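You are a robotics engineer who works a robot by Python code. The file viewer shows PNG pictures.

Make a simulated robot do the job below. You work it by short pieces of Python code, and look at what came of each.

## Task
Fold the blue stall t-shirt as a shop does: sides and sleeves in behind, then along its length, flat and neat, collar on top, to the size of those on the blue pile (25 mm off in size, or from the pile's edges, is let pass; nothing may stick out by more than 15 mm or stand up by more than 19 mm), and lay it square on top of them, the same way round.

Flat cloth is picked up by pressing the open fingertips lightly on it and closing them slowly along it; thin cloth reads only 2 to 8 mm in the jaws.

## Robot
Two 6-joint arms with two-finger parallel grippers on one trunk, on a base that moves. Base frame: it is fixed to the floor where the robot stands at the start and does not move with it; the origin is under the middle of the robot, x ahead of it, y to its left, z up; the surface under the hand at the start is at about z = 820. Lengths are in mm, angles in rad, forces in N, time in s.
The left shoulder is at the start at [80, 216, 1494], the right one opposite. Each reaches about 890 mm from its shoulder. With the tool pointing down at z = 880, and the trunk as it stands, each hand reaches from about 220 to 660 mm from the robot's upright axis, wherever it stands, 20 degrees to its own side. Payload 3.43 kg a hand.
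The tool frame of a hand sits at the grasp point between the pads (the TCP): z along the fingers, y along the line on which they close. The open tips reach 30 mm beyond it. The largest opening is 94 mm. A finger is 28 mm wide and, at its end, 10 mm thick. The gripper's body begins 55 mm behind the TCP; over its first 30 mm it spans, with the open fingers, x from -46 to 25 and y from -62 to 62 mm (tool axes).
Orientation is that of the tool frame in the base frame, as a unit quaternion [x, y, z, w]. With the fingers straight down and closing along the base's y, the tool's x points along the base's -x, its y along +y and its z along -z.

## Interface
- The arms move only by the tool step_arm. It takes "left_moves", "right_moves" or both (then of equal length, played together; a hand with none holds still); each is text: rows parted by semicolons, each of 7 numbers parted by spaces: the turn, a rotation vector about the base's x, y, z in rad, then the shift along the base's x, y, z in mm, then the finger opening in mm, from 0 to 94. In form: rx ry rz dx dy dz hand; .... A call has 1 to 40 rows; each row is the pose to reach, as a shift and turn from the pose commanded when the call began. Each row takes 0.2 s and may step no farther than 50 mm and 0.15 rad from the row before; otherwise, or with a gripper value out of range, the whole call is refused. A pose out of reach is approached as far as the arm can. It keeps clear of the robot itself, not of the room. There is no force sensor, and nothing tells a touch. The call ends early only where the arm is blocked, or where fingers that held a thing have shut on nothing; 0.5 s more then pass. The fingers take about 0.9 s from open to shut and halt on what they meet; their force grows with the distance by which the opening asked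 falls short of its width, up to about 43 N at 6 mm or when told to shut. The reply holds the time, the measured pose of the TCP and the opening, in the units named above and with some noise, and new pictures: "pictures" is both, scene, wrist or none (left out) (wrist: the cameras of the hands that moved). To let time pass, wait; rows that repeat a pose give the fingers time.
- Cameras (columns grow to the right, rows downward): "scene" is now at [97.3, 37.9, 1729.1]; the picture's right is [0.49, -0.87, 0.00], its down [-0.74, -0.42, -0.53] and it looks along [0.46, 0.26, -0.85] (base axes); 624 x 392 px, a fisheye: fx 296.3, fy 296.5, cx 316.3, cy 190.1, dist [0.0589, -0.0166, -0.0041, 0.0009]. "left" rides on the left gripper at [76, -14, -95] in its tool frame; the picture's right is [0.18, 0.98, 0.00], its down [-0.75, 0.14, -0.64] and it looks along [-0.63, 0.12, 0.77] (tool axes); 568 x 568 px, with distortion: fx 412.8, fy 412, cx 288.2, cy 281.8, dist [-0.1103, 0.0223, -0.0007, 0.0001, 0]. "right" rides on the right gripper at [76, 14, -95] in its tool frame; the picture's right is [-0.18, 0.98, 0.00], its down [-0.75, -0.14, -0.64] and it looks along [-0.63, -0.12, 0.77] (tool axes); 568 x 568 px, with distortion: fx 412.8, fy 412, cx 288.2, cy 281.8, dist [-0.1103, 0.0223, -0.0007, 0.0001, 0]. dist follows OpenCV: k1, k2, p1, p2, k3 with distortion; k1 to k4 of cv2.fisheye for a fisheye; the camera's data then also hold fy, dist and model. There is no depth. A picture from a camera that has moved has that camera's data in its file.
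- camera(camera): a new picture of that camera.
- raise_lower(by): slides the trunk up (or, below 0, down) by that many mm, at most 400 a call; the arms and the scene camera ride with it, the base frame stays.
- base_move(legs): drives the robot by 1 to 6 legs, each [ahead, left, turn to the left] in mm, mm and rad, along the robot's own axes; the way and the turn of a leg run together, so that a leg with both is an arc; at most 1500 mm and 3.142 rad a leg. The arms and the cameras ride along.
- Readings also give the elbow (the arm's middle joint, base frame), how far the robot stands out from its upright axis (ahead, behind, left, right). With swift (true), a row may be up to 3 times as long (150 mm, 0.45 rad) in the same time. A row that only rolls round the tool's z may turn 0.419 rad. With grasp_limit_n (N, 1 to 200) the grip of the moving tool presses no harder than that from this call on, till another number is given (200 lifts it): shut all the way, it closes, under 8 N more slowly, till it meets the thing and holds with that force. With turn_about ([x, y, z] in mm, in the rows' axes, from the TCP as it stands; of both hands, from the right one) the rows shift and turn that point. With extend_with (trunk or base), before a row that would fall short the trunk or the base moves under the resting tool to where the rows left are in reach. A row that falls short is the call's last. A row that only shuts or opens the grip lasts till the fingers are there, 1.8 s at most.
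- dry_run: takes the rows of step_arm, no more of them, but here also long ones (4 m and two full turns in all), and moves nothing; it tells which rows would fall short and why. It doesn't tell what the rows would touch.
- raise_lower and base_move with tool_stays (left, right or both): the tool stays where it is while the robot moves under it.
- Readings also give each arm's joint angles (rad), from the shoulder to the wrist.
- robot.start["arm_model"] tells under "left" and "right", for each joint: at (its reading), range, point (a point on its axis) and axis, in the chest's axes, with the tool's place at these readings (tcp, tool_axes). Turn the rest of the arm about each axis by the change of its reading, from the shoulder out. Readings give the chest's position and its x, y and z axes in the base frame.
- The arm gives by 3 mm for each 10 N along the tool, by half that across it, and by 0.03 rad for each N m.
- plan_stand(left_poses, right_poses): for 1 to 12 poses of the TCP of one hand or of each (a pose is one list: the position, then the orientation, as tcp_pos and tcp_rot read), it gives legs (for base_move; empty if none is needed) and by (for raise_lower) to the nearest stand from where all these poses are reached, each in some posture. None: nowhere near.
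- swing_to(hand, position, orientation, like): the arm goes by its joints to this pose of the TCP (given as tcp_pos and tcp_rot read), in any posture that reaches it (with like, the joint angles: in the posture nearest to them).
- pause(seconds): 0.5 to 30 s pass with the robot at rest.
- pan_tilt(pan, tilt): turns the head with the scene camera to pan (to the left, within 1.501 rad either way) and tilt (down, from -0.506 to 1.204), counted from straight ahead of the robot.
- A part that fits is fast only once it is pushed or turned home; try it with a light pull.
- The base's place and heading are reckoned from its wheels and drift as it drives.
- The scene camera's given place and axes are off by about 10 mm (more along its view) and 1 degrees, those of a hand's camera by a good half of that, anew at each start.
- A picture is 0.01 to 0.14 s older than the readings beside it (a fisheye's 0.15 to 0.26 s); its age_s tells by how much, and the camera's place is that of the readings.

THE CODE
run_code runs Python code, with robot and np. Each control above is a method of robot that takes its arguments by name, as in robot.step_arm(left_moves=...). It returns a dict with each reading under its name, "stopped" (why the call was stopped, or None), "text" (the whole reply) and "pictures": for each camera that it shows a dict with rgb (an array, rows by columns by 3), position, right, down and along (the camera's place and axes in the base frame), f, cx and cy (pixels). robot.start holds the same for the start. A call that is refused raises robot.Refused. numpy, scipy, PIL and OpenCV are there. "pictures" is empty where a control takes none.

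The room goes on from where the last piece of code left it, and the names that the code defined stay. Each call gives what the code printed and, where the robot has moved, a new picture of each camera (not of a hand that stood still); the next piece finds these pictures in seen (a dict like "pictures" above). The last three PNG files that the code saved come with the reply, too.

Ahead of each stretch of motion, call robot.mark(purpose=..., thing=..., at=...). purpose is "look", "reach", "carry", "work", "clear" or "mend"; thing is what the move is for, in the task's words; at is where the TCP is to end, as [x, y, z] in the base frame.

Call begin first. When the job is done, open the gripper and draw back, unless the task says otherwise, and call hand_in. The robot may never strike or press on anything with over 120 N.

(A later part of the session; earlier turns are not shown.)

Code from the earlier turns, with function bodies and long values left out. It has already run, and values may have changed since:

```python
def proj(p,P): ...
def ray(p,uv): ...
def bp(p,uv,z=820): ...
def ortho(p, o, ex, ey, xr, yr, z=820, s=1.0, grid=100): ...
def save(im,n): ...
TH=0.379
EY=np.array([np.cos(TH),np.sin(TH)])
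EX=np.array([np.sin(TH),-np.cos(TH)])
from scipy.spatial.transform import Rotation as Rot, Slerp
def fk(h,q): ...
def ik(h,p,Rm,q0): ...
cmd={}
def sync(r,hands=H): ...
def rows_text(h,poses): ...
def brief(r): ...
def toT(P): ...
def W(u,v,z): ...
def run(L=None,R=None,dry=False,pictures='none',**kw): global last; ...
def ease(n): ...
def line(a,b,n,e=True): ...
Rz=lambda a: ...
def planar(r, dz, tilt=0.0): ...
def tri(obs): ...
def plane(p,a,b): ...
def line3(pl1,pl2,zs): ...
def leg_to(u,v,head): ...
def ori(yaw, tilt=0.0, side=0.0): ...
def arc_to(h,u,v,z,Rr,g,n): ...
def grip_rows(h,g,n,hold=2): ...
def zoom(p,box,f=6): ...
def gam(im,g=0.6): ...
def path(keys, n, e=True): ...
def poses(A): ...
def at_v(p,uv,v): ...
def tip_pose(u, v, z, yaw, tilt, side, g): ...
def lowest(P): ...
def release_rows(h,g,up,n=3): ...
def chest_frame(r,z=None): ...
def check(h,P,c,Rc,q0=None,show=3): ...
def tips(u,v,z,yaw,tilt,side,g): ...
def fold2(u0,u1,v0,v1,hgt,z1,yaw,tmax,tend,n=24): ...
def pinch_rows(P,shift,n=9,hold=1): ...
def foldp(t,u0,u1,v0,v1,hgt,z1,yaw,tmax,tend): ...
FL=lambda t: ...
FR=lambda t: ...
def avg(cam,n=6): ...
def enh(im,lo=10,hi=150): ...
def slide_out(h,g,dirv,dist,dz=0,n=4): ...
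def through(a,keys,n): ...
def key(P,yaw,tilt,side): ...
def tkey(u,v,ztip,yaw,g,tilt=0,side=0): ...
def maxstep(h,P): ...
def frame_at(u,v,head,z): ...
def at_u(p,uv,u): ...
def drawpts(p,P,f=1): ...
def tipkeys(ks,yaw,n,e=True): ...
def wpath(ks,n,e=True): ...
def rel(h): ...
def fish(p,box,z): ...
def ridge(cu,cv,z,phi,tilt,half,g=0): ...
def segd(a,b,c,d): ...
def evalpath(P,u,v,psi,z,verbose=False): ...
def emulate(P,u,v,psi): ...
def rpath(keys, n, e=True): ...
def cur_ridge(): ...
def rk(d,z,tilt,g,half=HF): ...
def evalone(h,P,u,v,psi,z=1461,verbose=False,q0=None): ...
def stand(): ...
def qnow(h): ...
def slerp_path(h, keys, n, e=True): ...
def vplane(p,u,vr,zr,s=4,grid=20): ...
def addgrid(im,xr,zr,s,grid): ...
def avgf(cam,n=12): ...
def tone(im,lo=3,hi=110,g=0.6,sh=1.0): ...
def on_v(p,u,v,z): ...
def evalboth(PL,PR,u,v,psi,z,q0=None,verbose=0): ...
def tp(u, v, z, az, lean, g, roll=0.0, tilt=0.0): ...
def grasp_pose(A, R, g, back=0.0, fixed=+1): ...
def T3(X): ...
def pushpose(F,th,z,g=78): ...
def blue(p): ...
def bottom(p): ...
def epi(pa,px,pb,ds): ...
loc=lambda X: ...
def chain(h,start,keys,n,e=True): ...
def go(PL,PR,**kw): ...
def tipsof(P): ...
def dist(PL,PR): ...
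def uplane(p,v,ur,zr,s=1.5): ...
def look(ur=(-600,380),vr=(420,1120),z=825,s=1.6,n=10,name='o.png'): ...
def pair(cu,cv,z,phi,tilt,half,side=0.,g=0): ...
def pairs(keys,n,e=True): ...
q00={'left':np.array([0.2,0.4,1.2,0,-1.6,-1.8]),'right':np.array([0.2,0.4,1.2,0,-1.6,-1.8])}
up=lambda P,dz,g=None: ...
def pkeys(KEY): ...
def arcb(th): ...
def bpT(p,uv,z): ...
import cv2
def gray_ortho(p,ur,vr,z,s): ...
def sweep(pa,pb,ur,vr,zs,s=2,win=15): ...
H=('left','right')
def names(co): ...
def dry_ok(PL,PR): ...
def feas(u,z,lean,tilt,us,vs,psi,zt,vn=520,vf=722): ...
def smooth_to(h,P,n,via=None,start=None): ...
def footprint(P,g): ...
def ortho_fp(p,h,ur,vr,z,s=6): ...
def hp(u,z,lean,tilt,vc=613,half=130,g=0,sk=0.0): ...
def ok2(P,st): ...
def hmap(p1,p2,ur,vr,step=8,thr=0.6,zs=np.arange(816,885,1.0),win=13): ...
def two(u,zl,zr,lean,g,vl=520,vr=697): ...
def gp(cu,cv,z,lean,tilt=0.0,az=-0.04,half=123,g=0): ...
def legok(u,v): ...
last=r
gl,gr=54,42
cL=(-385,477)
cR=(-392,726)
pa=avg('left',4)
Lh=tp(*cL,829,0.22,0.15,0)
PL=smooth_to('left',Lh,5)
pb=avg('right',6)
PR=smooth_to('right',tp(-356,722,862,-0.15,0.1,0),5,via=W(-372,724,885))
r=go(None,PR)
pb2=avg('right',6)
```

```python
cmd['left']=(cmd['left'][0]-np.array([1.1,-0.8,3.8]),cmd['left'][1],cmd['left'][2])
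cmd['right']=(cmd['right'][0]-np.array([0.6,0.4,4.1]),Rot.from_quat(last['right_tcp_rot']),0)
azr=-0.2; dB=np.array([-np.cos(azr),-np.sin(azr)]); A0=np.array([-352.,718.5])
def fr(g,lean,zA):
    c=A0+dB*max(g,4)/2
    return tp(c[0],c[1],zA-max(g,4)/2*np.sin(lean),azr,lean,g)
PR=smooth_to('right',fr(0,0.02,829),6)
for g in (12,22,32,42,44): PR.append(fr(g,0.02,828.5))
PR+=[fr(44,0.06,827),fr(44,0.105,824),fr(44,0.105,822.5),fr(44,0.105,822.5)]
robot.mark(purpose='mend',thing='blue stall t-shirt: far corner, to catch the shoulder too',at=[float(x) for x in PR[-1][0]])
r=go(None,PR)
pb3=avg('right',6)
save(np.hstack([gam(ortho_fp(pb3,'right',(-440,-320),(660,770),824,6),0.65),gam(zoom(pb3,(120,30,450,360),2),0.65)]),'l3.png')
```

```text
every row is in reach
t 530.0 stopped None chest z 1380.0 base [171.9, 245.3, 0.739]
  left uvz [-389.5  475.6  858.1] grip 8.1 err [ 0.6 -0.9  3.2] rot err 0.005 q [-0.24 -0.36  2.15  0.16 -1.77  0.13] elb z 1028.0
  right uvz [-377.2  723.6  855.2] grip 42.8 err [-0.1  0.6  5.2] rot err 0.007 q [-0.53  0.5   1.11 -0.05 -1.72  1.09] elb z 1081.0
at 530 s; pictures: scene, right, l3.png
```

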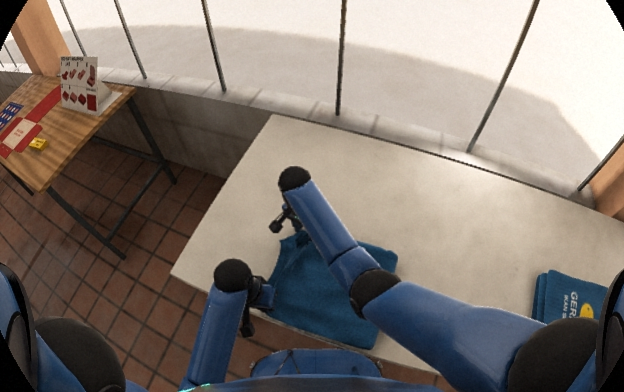

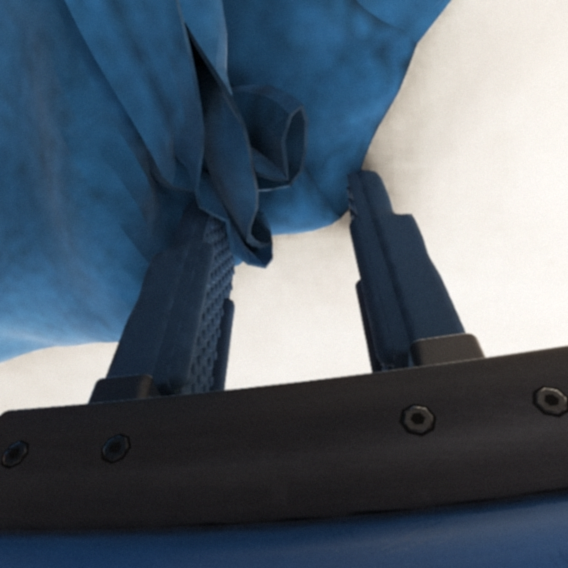

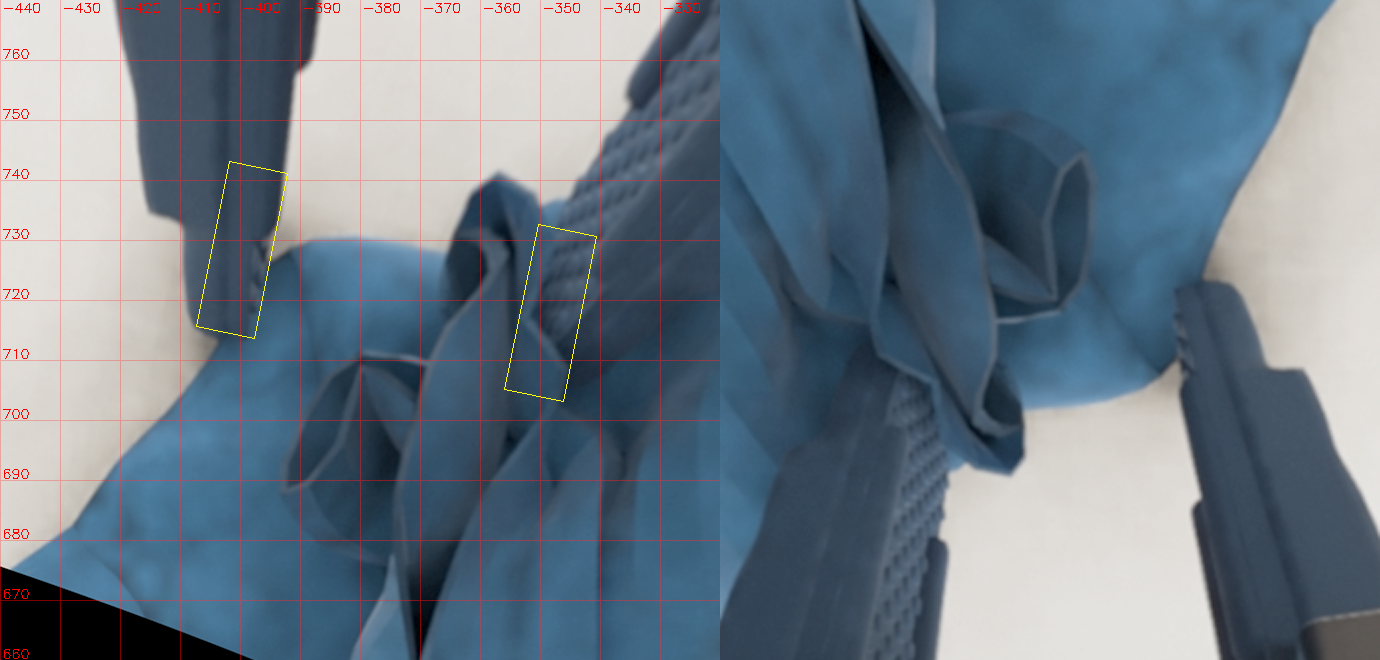

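```python
PR=[]
gs=[40,36,32,28,24,20,16,10,0,0,0]
for i,g in enumerate(gs):
    gm=([44]+gs)[i]*0.5+g*0.5
    lean=min(0.2,4.9/(gm+5))
    c=A0+dB*max(gm,7)/2-dB*0.0
    PR.append(tp(c[0]-0.3*i,c[1],822.8-max(gm,7)/2*np.sin(lean),azr,lean,g))
r=go(None,PR)
if r is not None and r['stopped']:
    sync(last); r=go(None,[up(cmd['right'],-1,0)])
pb4=avg('right',6)
save(np.hstack([gam(ortho_fp(pb4,'right',(-440,-320),(660,770),824,6),0.65),gam(zoom(pb4,(170,60,390,280),3),0.6)]),'l3.png')
```

```text
every row is in reach
t 532.5 stopped None chest z 1379.8 base [171.9, 245.4, 0.739]
  left uvz [-389.6  475.6  858. ] grip 8.1 err [ 0.6 -0.8  3.1] rot err 0.005 q [-0.24 -0.36  2.15  0.16 -1.77  0.13] elb z 1028.0
  right uvz [-366.   720.9  856.6] grip 3.8 err [-0.2  1.7  5.1] rot err 0.005 q [-0.54  0.52  1.08 -0.1  -1.78  1.09] elb z 1084.0
at 533 s; pictures: scene, right, l3.png
```

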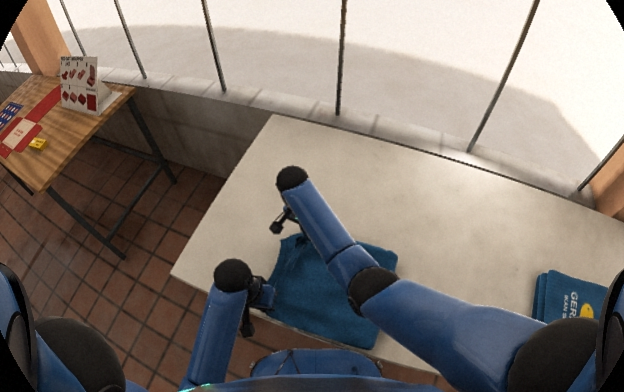

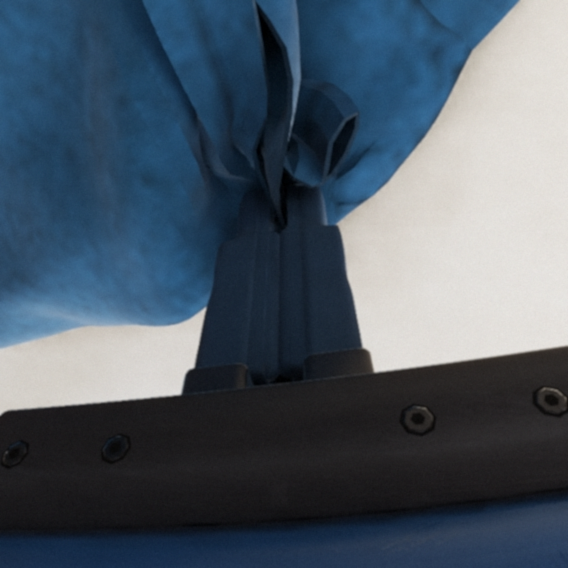

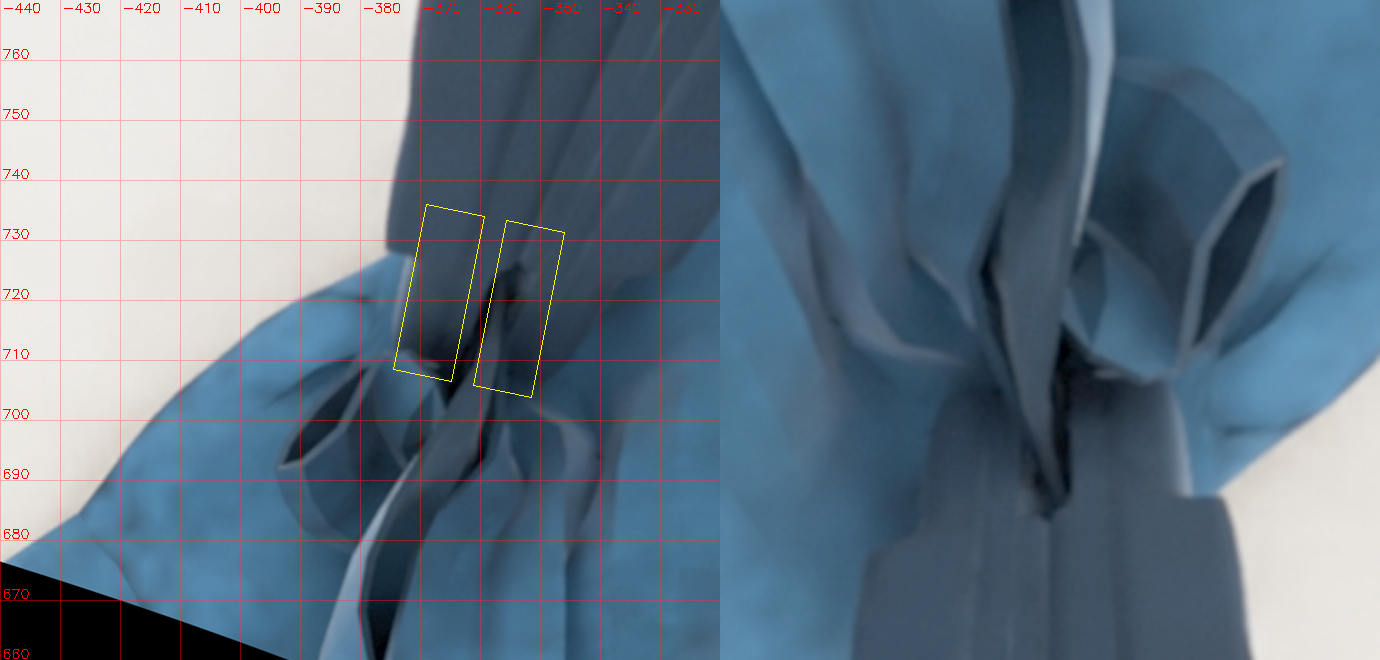

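```python
PR=smooth_to('right',tp(-360,721,858,-0.15,0.1,0),5)
r=go(None,PR)
pb5=avg('right',6)
save(np.hstack([gam(ortho_fp(pb5,'right',(-440,-320),(660,770),824,6),0.65),gam(zoom(pb5,(170,30,500,360),2),0.6)]),'l3.png')
```

```text
every row is in reach
t 538.2 stopped None chest z 1379.8 base [171.9, 245.3, 0.739]
  left uvz [-389.8  476.   857.9] grip 8.1 err [ 0.9 -0.4  3. ] rot err 0.006 q [-0.24 -0.36  2.15  0.16 -1.77  0.13] elb z 1028.0
  right uvz [-363.3  721.1  887.6] grip 3.6 err [-0.5  0.2 -0.3] rot err 0.005 q [-0.52  0.45  1.3  -0.06 -1.84  1.02] elb z 1070.0
at 538 s; pictures: scene, right, l3.png
```

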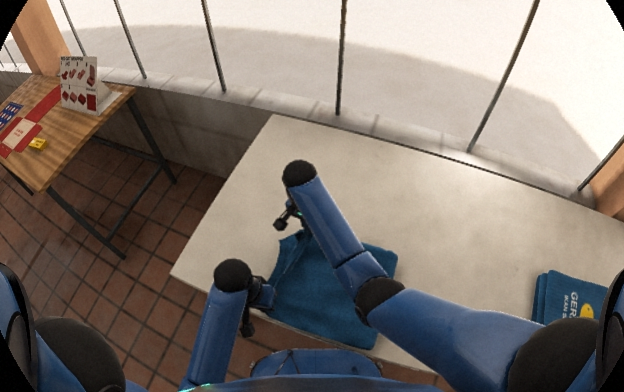

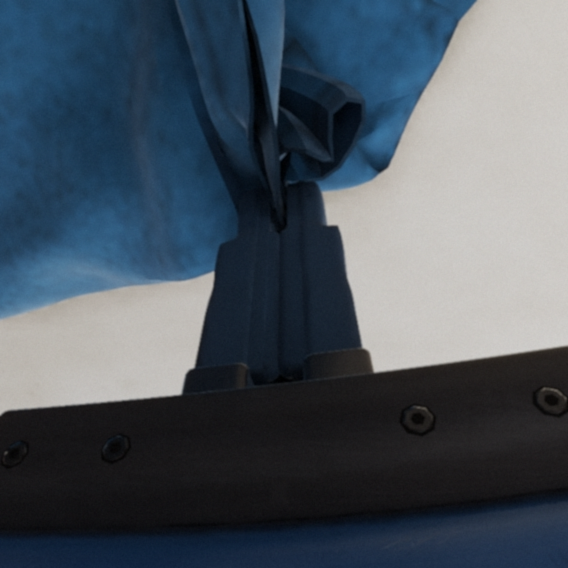

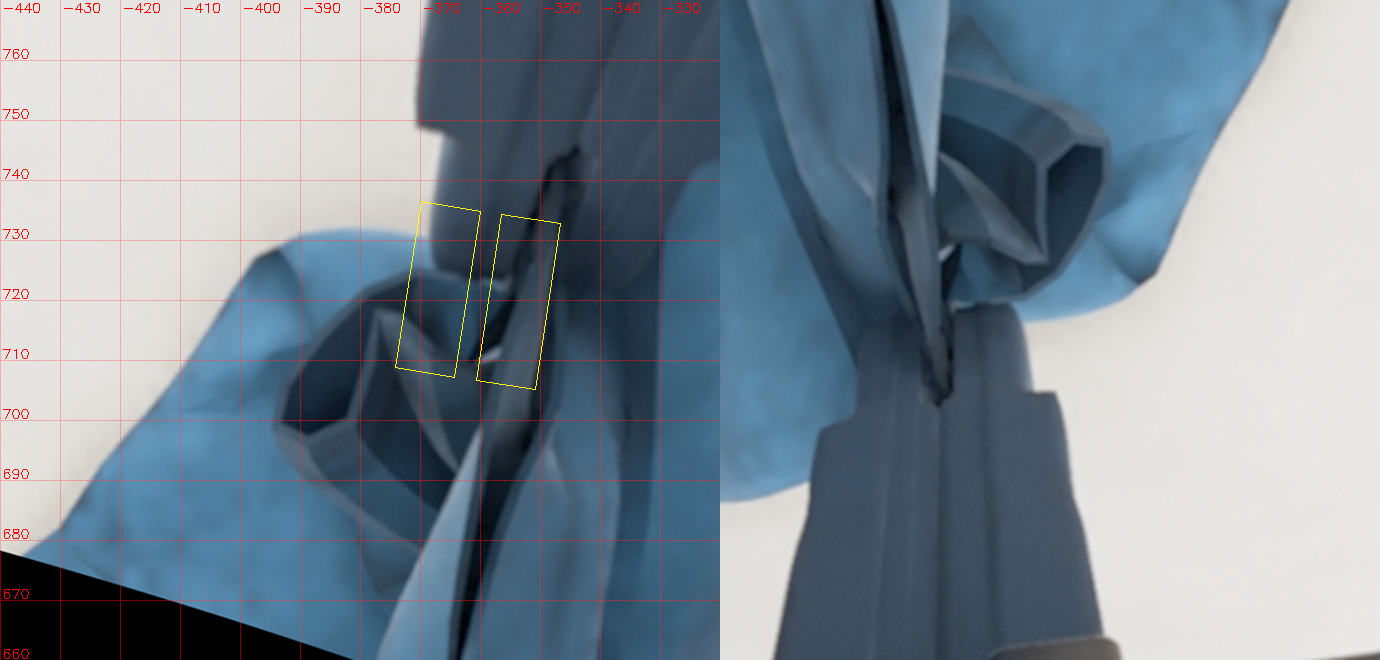

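```python
ps=avgf('scene',10)
save(ortho(ps,W(0,0,0),EX,EY,(-900,-300),(380,900),z=820.5,s=1.6,grid=50),'o.png')
save(ortho(ps,W(0,0,0),EX,EY,(-1300,-300),(-100,900),z=0,s=0.8,grid=100),'f.png')
print(stand())
```

```text
Traceback (most recent call last):
  File "code203", line 2, in <module>
    save(ortho(ps,W(0,0,0),EX,EY,(-900,-300),(380,900),z=820.5,s=1.6,grid=50),'o.png')
    ~~~~^^^^^^^^^^^^^^^^^^^^^^^^^^^^^^^^^^^^^^^^^^^^^^^^^^^^^^^^^^^^^^^^^^^^^^^^^^^^^^
  File "code2", line 47, in save
    def save(im,n): Image.fromarray(im).save(n)
                    ~~~~~~~~~~~~~~~^^^^
TypeError: Cannot handle this data type: (1, 1, 3), <f4
at 538 s; pictures: none, as the robot has not moved
```

```python
u8=lambda x:np.clip(x,0,255).astype(np.uint8)
save(u8(ortho(ps,W(0,0,0),EX,EY,(-900,-300),(380,900),z=820.5,s=1.6,grid=50)),'o.png')
save(u8(ortho(ps,W(0,0,0),EX,EY,(-1300,-300),(-100,900),z=0,s=0.8,grid=100)),'f.png')
print(stand())
```

```text
(np.float64(-164.29074859496177), np.float64(250.46007651142142), 0.36, 1379.8)
at 538 s; pictures: o.png, f.png
```

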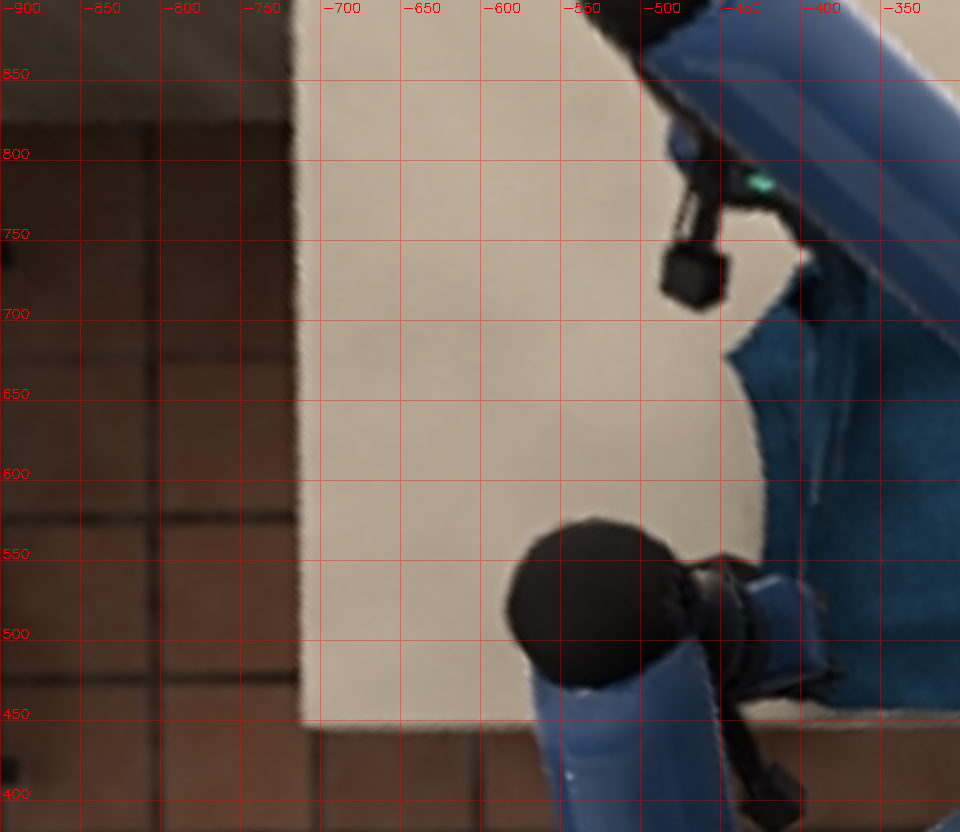

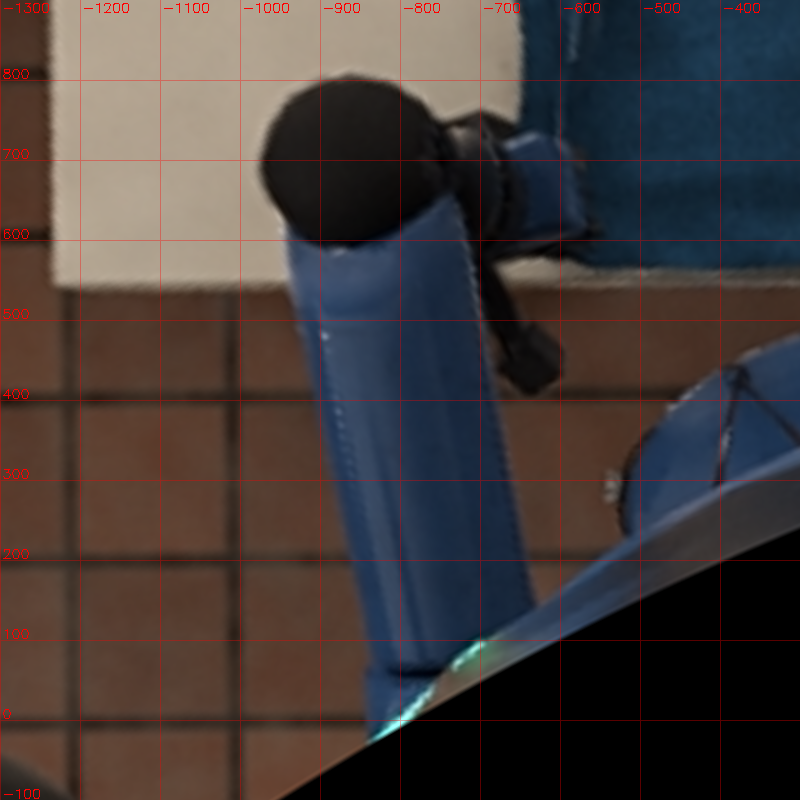

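```python
pl=avg('left',3); save(pl['rgb'],'l.png')
for uv in ((458,82),(470,82),(560,200)): print(uv,[tuple(np.round(bpT(pl,uv,z))) for z in (0,300,780)])
for st in [(-582,180,.36,1380),(-582,180,.36,1330),(-620,172,.36,1380),(-620,172,.36,1330),(-620,172,.5,1330)]:
    out=[]
    for lean,g in ((0.3,45),(0.45,45),(0.6,55)):
        Pn=tp(-727,477,835,0.2,0.15,0); Pf=tp(-712-g/2*np.cos(lean),720,828-g/2*np.sin(lean),-0.1,lean,g)
        m,_=evalboth([Pn],[Pf],*st,q0=q00); out.append((lean,m['err'],m['q3min'],m['q5'],int(m['elb']),int(m['clear'])))
    print(st,out)
for st in [(-200,230,.36,1380),(-240,200,.36,1380),(-280,175,.36,1380)]:
    m,_=evalboth([up(cmd['left'],8)],[up(cmd['right'],-15)],*st,q0=q00); print(st,m)
```

```text
(458, 82) [(np.float64(-644.0), np.float64(485.0)), (np.float64(-559.0), np.float64(459.0)), (np.float64(-423.0), np.float64(417.0))]
(470, 82) [(np.float64(-666.0), np.float64(473.0)), (np.float64(-574.0), np.float64(451.0)), (np.float64(-427.0), np.float64(415.0))]
(560, 200) [(np.float64(-1021.0), np.float64(590.0)), (np.float64(-818.0), np.float64(531.0)), (np.float64(-492.0), np.float64(436.0))]
(-582, 180, 0.36, 1380) [(0.3, 0.0, 0.84, 0.22, 234, 153), (0.45, 0.0, 0.41, 0.22, 234, 154), (0.6, 26.11, 0.23, 0.22, 234, 150)]
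(-582, 180, 0.36, 1330) [(0.3, 0.0, 1.04, 0.06, 231, 149), (0.45, 0.0, 0.79, 0.06, 231, 139), (0.6, 5.62, 0.23, 0.06, 231, 143)]
(-620, 172, 0.36, 1380) [(0.3, 0.0, 0.99, 0.23, 230, 139), (0.45, 0.0, 0.72, 0.23, 230, 131), (0.6, 10.38, 0.23, 0.23, 230, 143)]
(-620, 172, 0.36, 1330) [(0.3, 0.0, 1.16, 0.07, 227, 134), (0.45, 0.0, 0.96, 0.07, 227, 124), (0.6, 0.0, 0.61, 0.07, 227, 116)]
(-620, 172, 0.5, 1330) [(0.3, 0.0, 1.33, 0.02, 217, 131), (0.45, 0.07, 1.16, -0.0, 217, 121), (0.6, 0.0, 0.92, 0.01, 217, 111)]
(-200, 230, 0.36, 1380) {'err': 0.0, 'clear': 209.22, 'q5': 0.19, 'q5min': 1.78, 'elb': 245.64, 'q3min': 1.33, 'q3max': 2.13, 'q4': 0.15, 'q6': 0.94, 'dq': 0.0}
(-240, 200, 0.36, 1380) {'err': 0.0, 'clear': 192.38, 'q5': 0.19, 'q5min': 1.77, 'elb': 241.16, 'q3min': 1.36, 'q3max': 2.05, 'q4': 0.14, 'q6': 0.84, 'dq': 0.0}
(-280, 175, 0.36, 1380) {'err': 0.0, 'clear': 175.07, 'q5': 0.19, 'q5min': 1.77, 'elb': 232.27, 'q3min': 1.38, 'q3max': 1.97, 'q4': 0.13, 'q6': 0.74, 'dq': 0.0}
at 538 s; pictures: l.png
```

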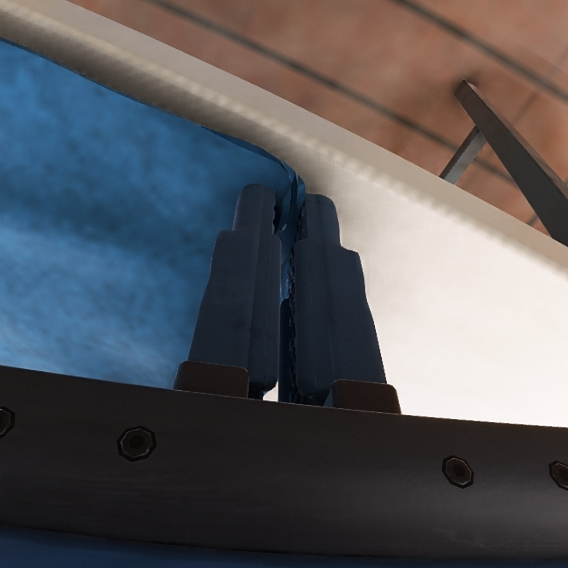

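```python
PL=smooth_to('left',tp(*cL,832,0.18,0.12,0),4); PR=smooth_to('right',tp(-366,721,832,-0.12,0.1,0),4)
robot.mark(purpose='mend',thing='blue stall t-shirt: slide its open end over the table edge to grip all layers',at=[float(x) for x in tp(-725,477,832,0.18,0.12,0)[0]])
r=go(PL,PR)
s0=stand(); lg=leg_to(-275,168,TH+s0[2]); print(lg)
keep={h:cmd[h] for h in H}
r=robot.base_move(legs=[[float(x) for x in lg]],tool_stays='both'); sync(r); last=r; brief(r); print(stand(), r['text'][-60:])
print(T3(tipsof(cmd['left'])),T3(tipsof(cmd['right'])))
p=look((-760,0),(420,820),830,1.7,n=8)
```

```text
every row is in reach
t 539.9 stopped None chest z 1379.8 base [171.9, 245.3, 0.739]
  left uvz [-388.2  476.4  862.4] grip 7.4 err [ 0.2 -0.3  0.6] rot err 0.008 q [-0.29 -0.35  2.16  0.12 -1.8   0.13] elb z 1027.0
  right uvz [-369.7  721.4  861.8] grip 3.6 err [-0.3  0.7 -0.1] rot err 0.004 q [-0.53  0.47  1.2  -0.06 -1.75  1.  ] elb z 1073.0
[-38.2, 132.7, 0.0]
t 543.2 stopped None chest z 1379.8 base [49.6, 313.4, 0.743]
  left uvz [-389.2  474.4  862.4] grip 7.4 err [0. 0. 0.] rot err 0.000 q [-0.66 -0.08  1.93  0.1  -1.8   0.5 ] elb z 1016.0
  right uvz [-370.2  719.6  860.9] grip 3.6 err [0. 0. 0.] rot err 0.000 q [-0.25  0.42  1.28 -0.08 -1.76  0.73] elb z 1063.0
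(np.float64(-272.80801339787223), np.float64(162.0355140884441), 0.364, 1379.8) 0.0001], [0.0, 0.0001, 1.0]]
head pan, tilt: [-0.002, 0.948]
[-385.9  474.9  832.6] [-367.1  719.3  831.1]
at 543 s; pictures: scene, right, left, o.png
```

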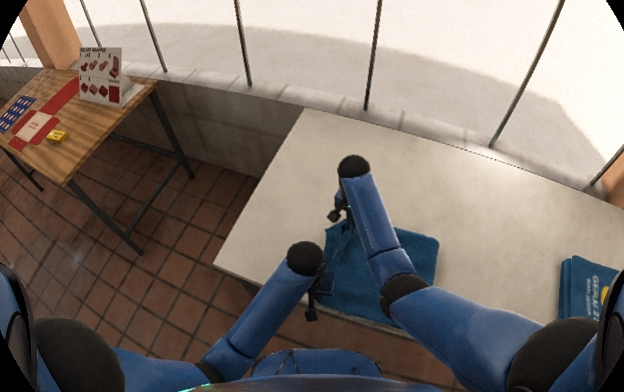

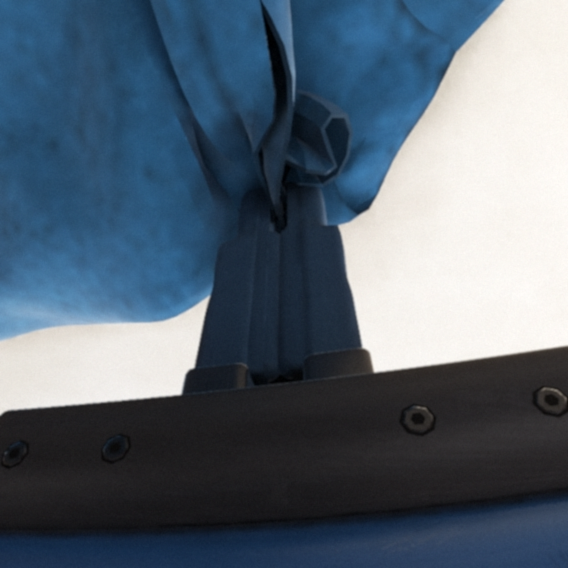

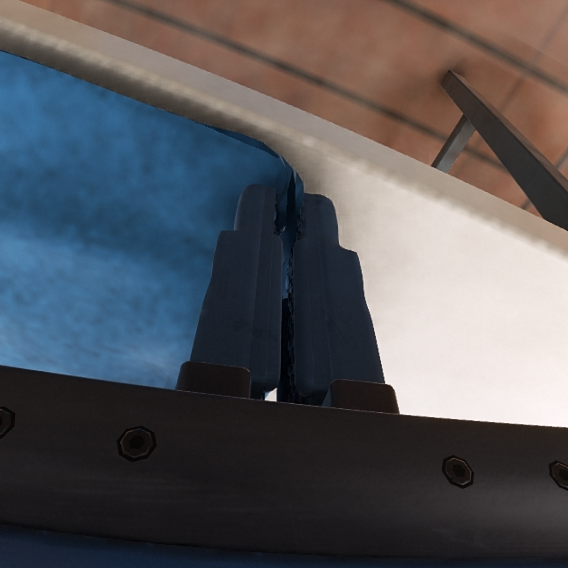

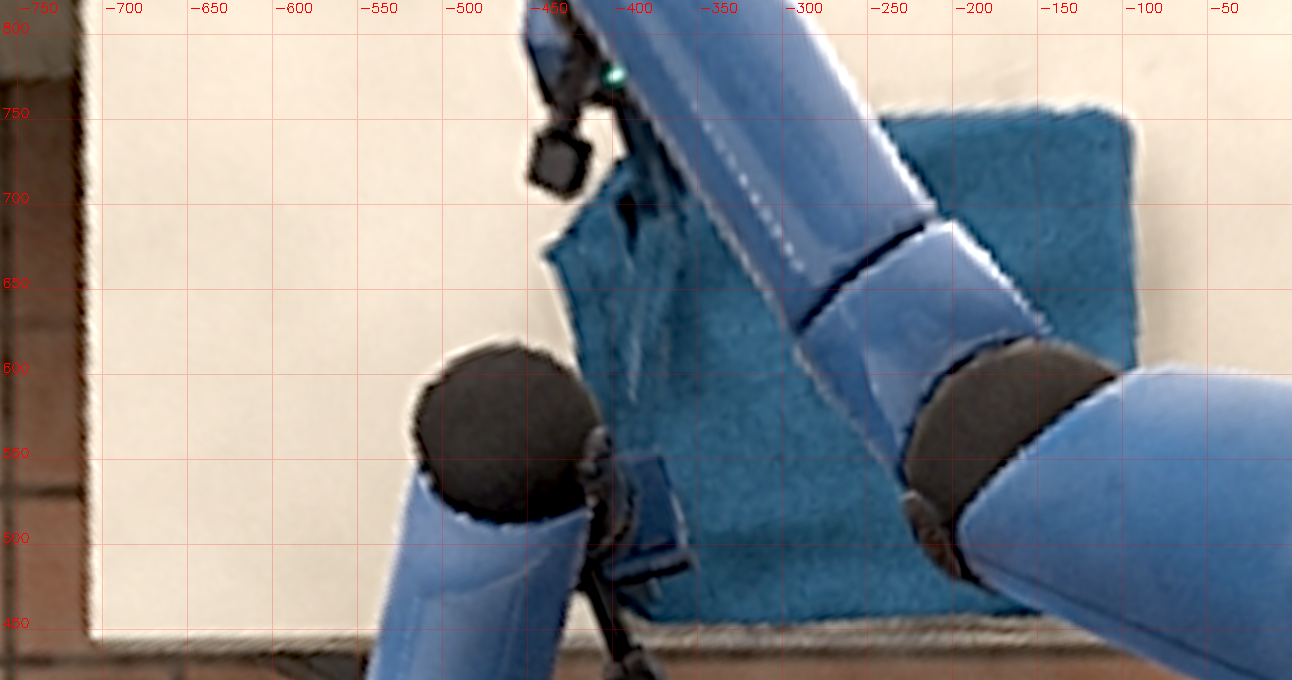

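```python
s0=stand(); lg=leg_to(s0[0]-335,s0[1]+6,TH+s0[2]); print(lg)
r=robot.base_move(legs=[[float(x) for x in lg]]); sync(r); last=r; brief(r); print(stand(), r['text'][-60:])
print(T3(tipsof(cmd['left'])),T3(tipsof(cmd['right'])))
p=look((-850,-330),(420,820),826,2.4,n=8)
pb=avg('right',6)
save(np.hstack([gam(ortho_fp(pb,'right',(-780,-660),(650,770),821,6),0.65)]),'l3.png')
```

```text
[124.9, 310.9, 0.0]
t 546.0 stopped None chest z 1379.8 base [-70.6, 634.1, 0.746]
  left uvz [-729.1  480.2  862.7] grip 6.8 err [0. 0. 0.] rot err 0.000 q [-0.66 -0.08  1.92  0.1  -1.8   0.5 ] elb z 1016.0
  right uvz [-709.9  725.2  861. ] grip 3.6 err [0. 0. 0.] rot err 0.000 q [-0.26  0.42  1.28 -0.08 -1.76  0.73] elb z 1063.0
(np.float64(-615.2225599511423), np.float64(169.02180843655384), 0.367, 1379.8) 0.0003], [0.0, 0.0004, 1.0]]
head pan, tilt: [-0.002, 0.948]
[-725.8  480.7  832.9] [-706.8  724.9  831.2]
at 546 s; pictures: scene, right, left, o.png, l3.png
```

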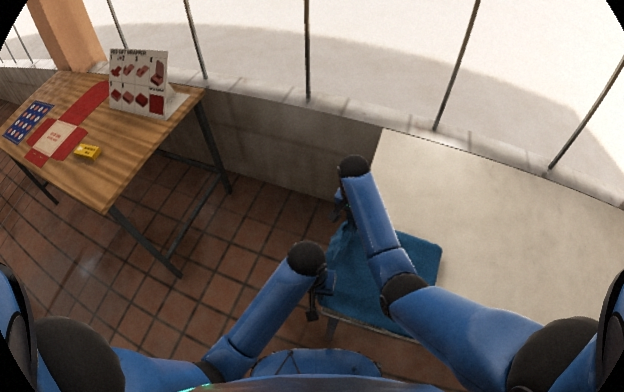

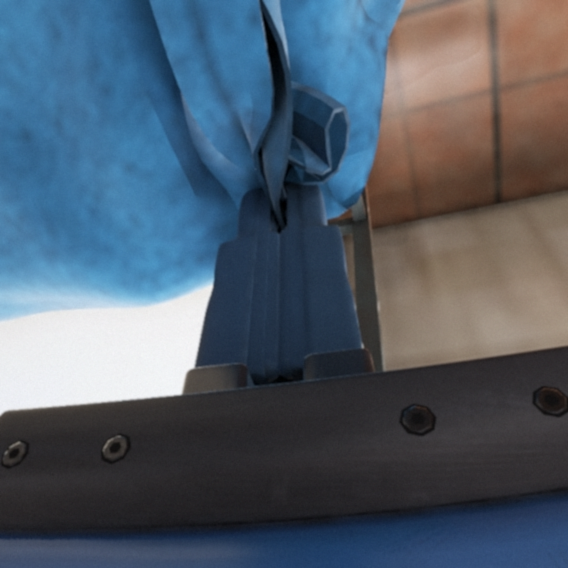

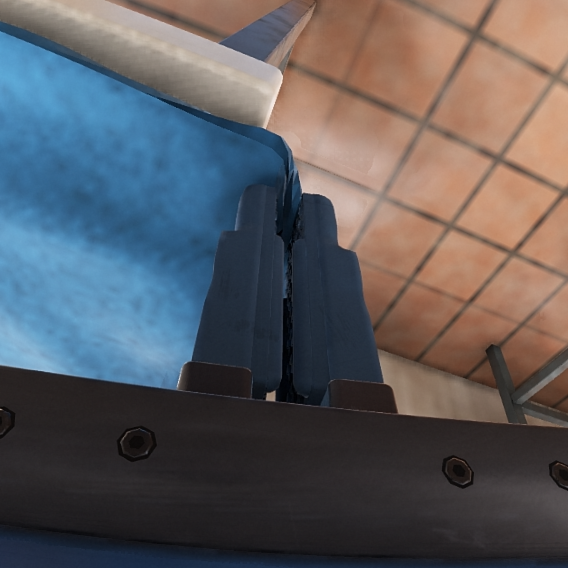

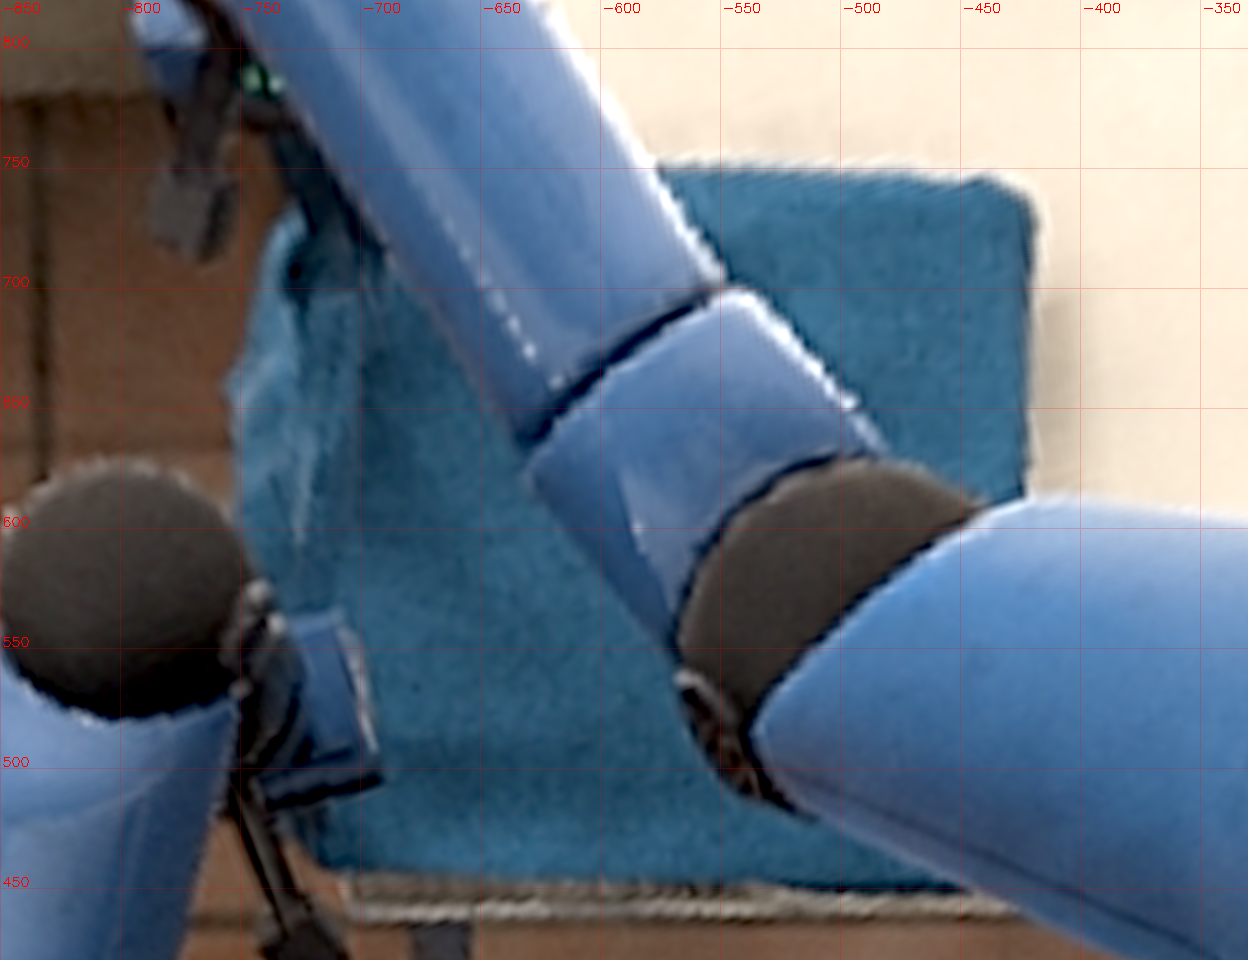

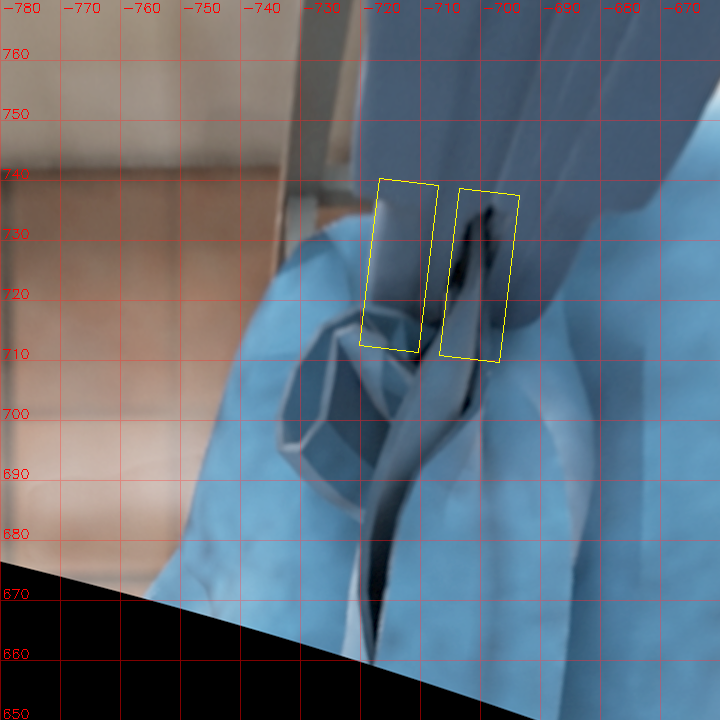

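```python
pl=avg('left',6)
save(ortho(pl,W(0,0,0),EX,EY,(-760,-640),(410,530),z=820.5,s=6,grid=10),'l.png')
ps=avgf('scene',10)
save(u8(ortho(ps,W(0,0,0),EX,EY,(-800,-600),(400,1250),z=820.5,s=1.5,grid=50)),'o.png')
im=u8(ortho(ps,W(0,0,0),EX,EY,(-800,-600),(400,1250),z=820.5,s=1.5,grid=5000)).astype(float).mean(2)
for v in (1180,1120,1060,1000,444):
    row=im[int((1250-v)*1.5)]; d=np.diff(cv2.GaussianBlur(row.reshape(1,-1),(0,0),2).ravel()); print(v,-800+(d.argmax()+.5)/1.5)
```

```text
1180 -717.0
1120 -714.3333333333334
1060 -715.0
1000 -714.3333333333334
444 -720.3333333333334
at 546 s; pictures: l.png, o.png
```

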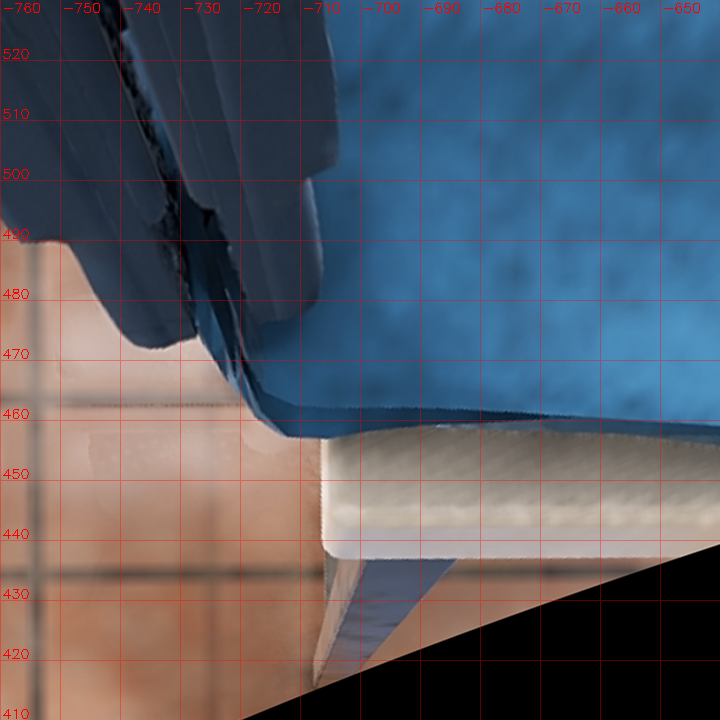

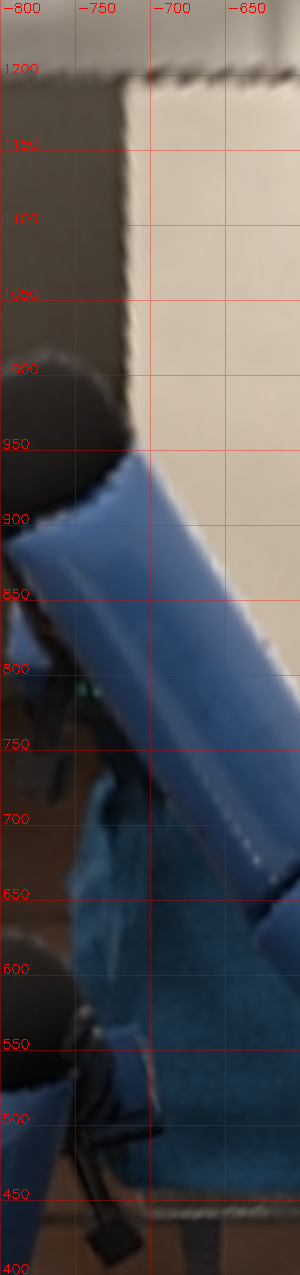

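```python
uA,vA=-704.5,724.5
def fr(g,lean,zA,az=0.0):
    gg=max(g,4)
    return tp(uA-gg/2*np.cos(lean)*np.cos(az),vA-gg/2*np.cos(lean)*np.sin(az),zA-gg/2*np.sin(lean),az,lean,g)
for lmax in (0.52,0.48,0.44,0.4):
    PR=[fr(0,0.07,828.5,-0.08),fr(0,0.04,827,-0.04)]+[fr(g,0.03,826.5) for g in (12,24,36,48,56,56)]
    PR+=[fr(56,l,826) for l in np.linspace(0.03,lmax,6)[1:]]+[fr(56,lmax,826)]
    ok,t=dry_ok(None,PR); print(lmax,ok,t[:140])
    if ok: break
robot.mark(purpose='mend',thing='blue stall t-shirt: far corner, all layers',at=[float(x) for x in PR[-1][0]])
if ok:
    r=go(None,PR)
    pb=avg('right',6)
    save(np.hstack([gam(ortho_fp(pb,'right',(-780,-660),(660,770),815,6),0.7),gam(zoom(pb,(120,30,450,360),2),0.7)]),'l3.png')
```

```text
0.52 True every row is in reach
every row is in reach
every row is in reach
t 549.1 stopped None chest z 1379.7 base [-70.5, 634.0, 0.746]
  left uvz [-729.2  480.3  862.8] grip 6.8 err [0.  0.2 0.1] rot err 0.000 q [-0.66 -0.08  1.92  0.1  -1.8   0.5 ] elb z 1016.0
  right uvz [-744.   724.5  840. ] grip 56.9 err [-0.1  0.3  1.9] rot err 0.010 q [-0.42  0.78  0.49 -0.36 -1.65  0.83] elb z 1148.0
at 549 s; pictures: scene, right, l3.png
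```

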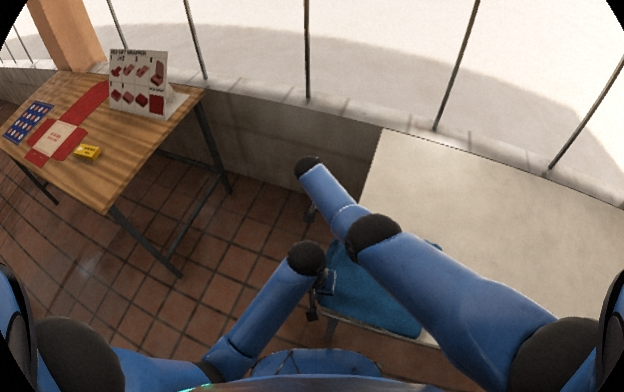

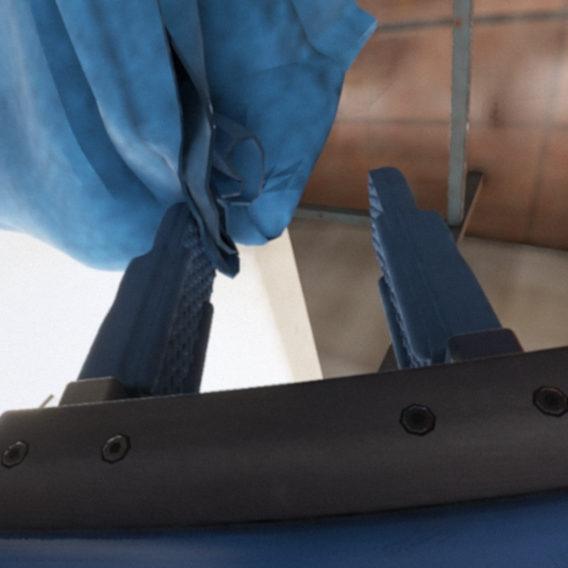

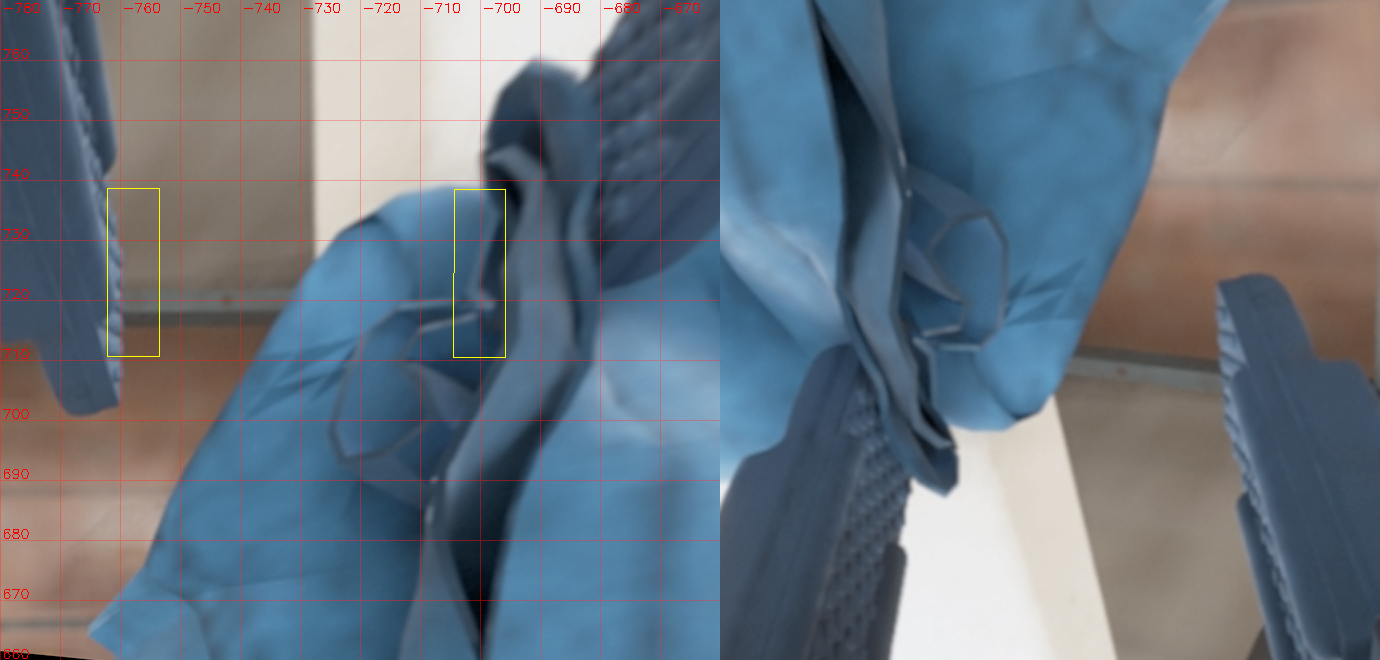

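```python
gs=[50,44,38,32,26,20,13,0,0,0]
PR=[]
for i,g in enumerate(gs):
    gm=max(8,([56]+gs)[i]*0.55+g*0.45)
    P=fr(gm,0.52,826); PR.append((P[0],P[1],g))
r=go(None,PR)
if r is not None and r['stopped']:
    sync(last,('right',)); r=go(None,[up(cmd['right'],-1,0)])
pb4=avg('right',6)
save(gam(zoom(pb4,(150,0,450,300),3),0.7),'l3.png')
```

```text
every row is in reach
t 551.4 stopped None chest z 1379.8 base [-70.6, 634.0, 0.746]
  left uvz [-729.2  479.8  863.1] grip 6.8 err [-0.5  0.   0.4] rot err 0.000 q [-0.66 -0.08  1.92  0.1  -1.8   0.5 ] elb z 1016.0
  right uvz [-726.2  724.6  853.3] grip 7.4 err [-1.1  3.2  3.3] rot err 0.006 q [-0.4   0.66  0.76 -0.37 -1.78  0.74] elb z 1116.0
at 552 s; pictures: scene, right, l3.png
```

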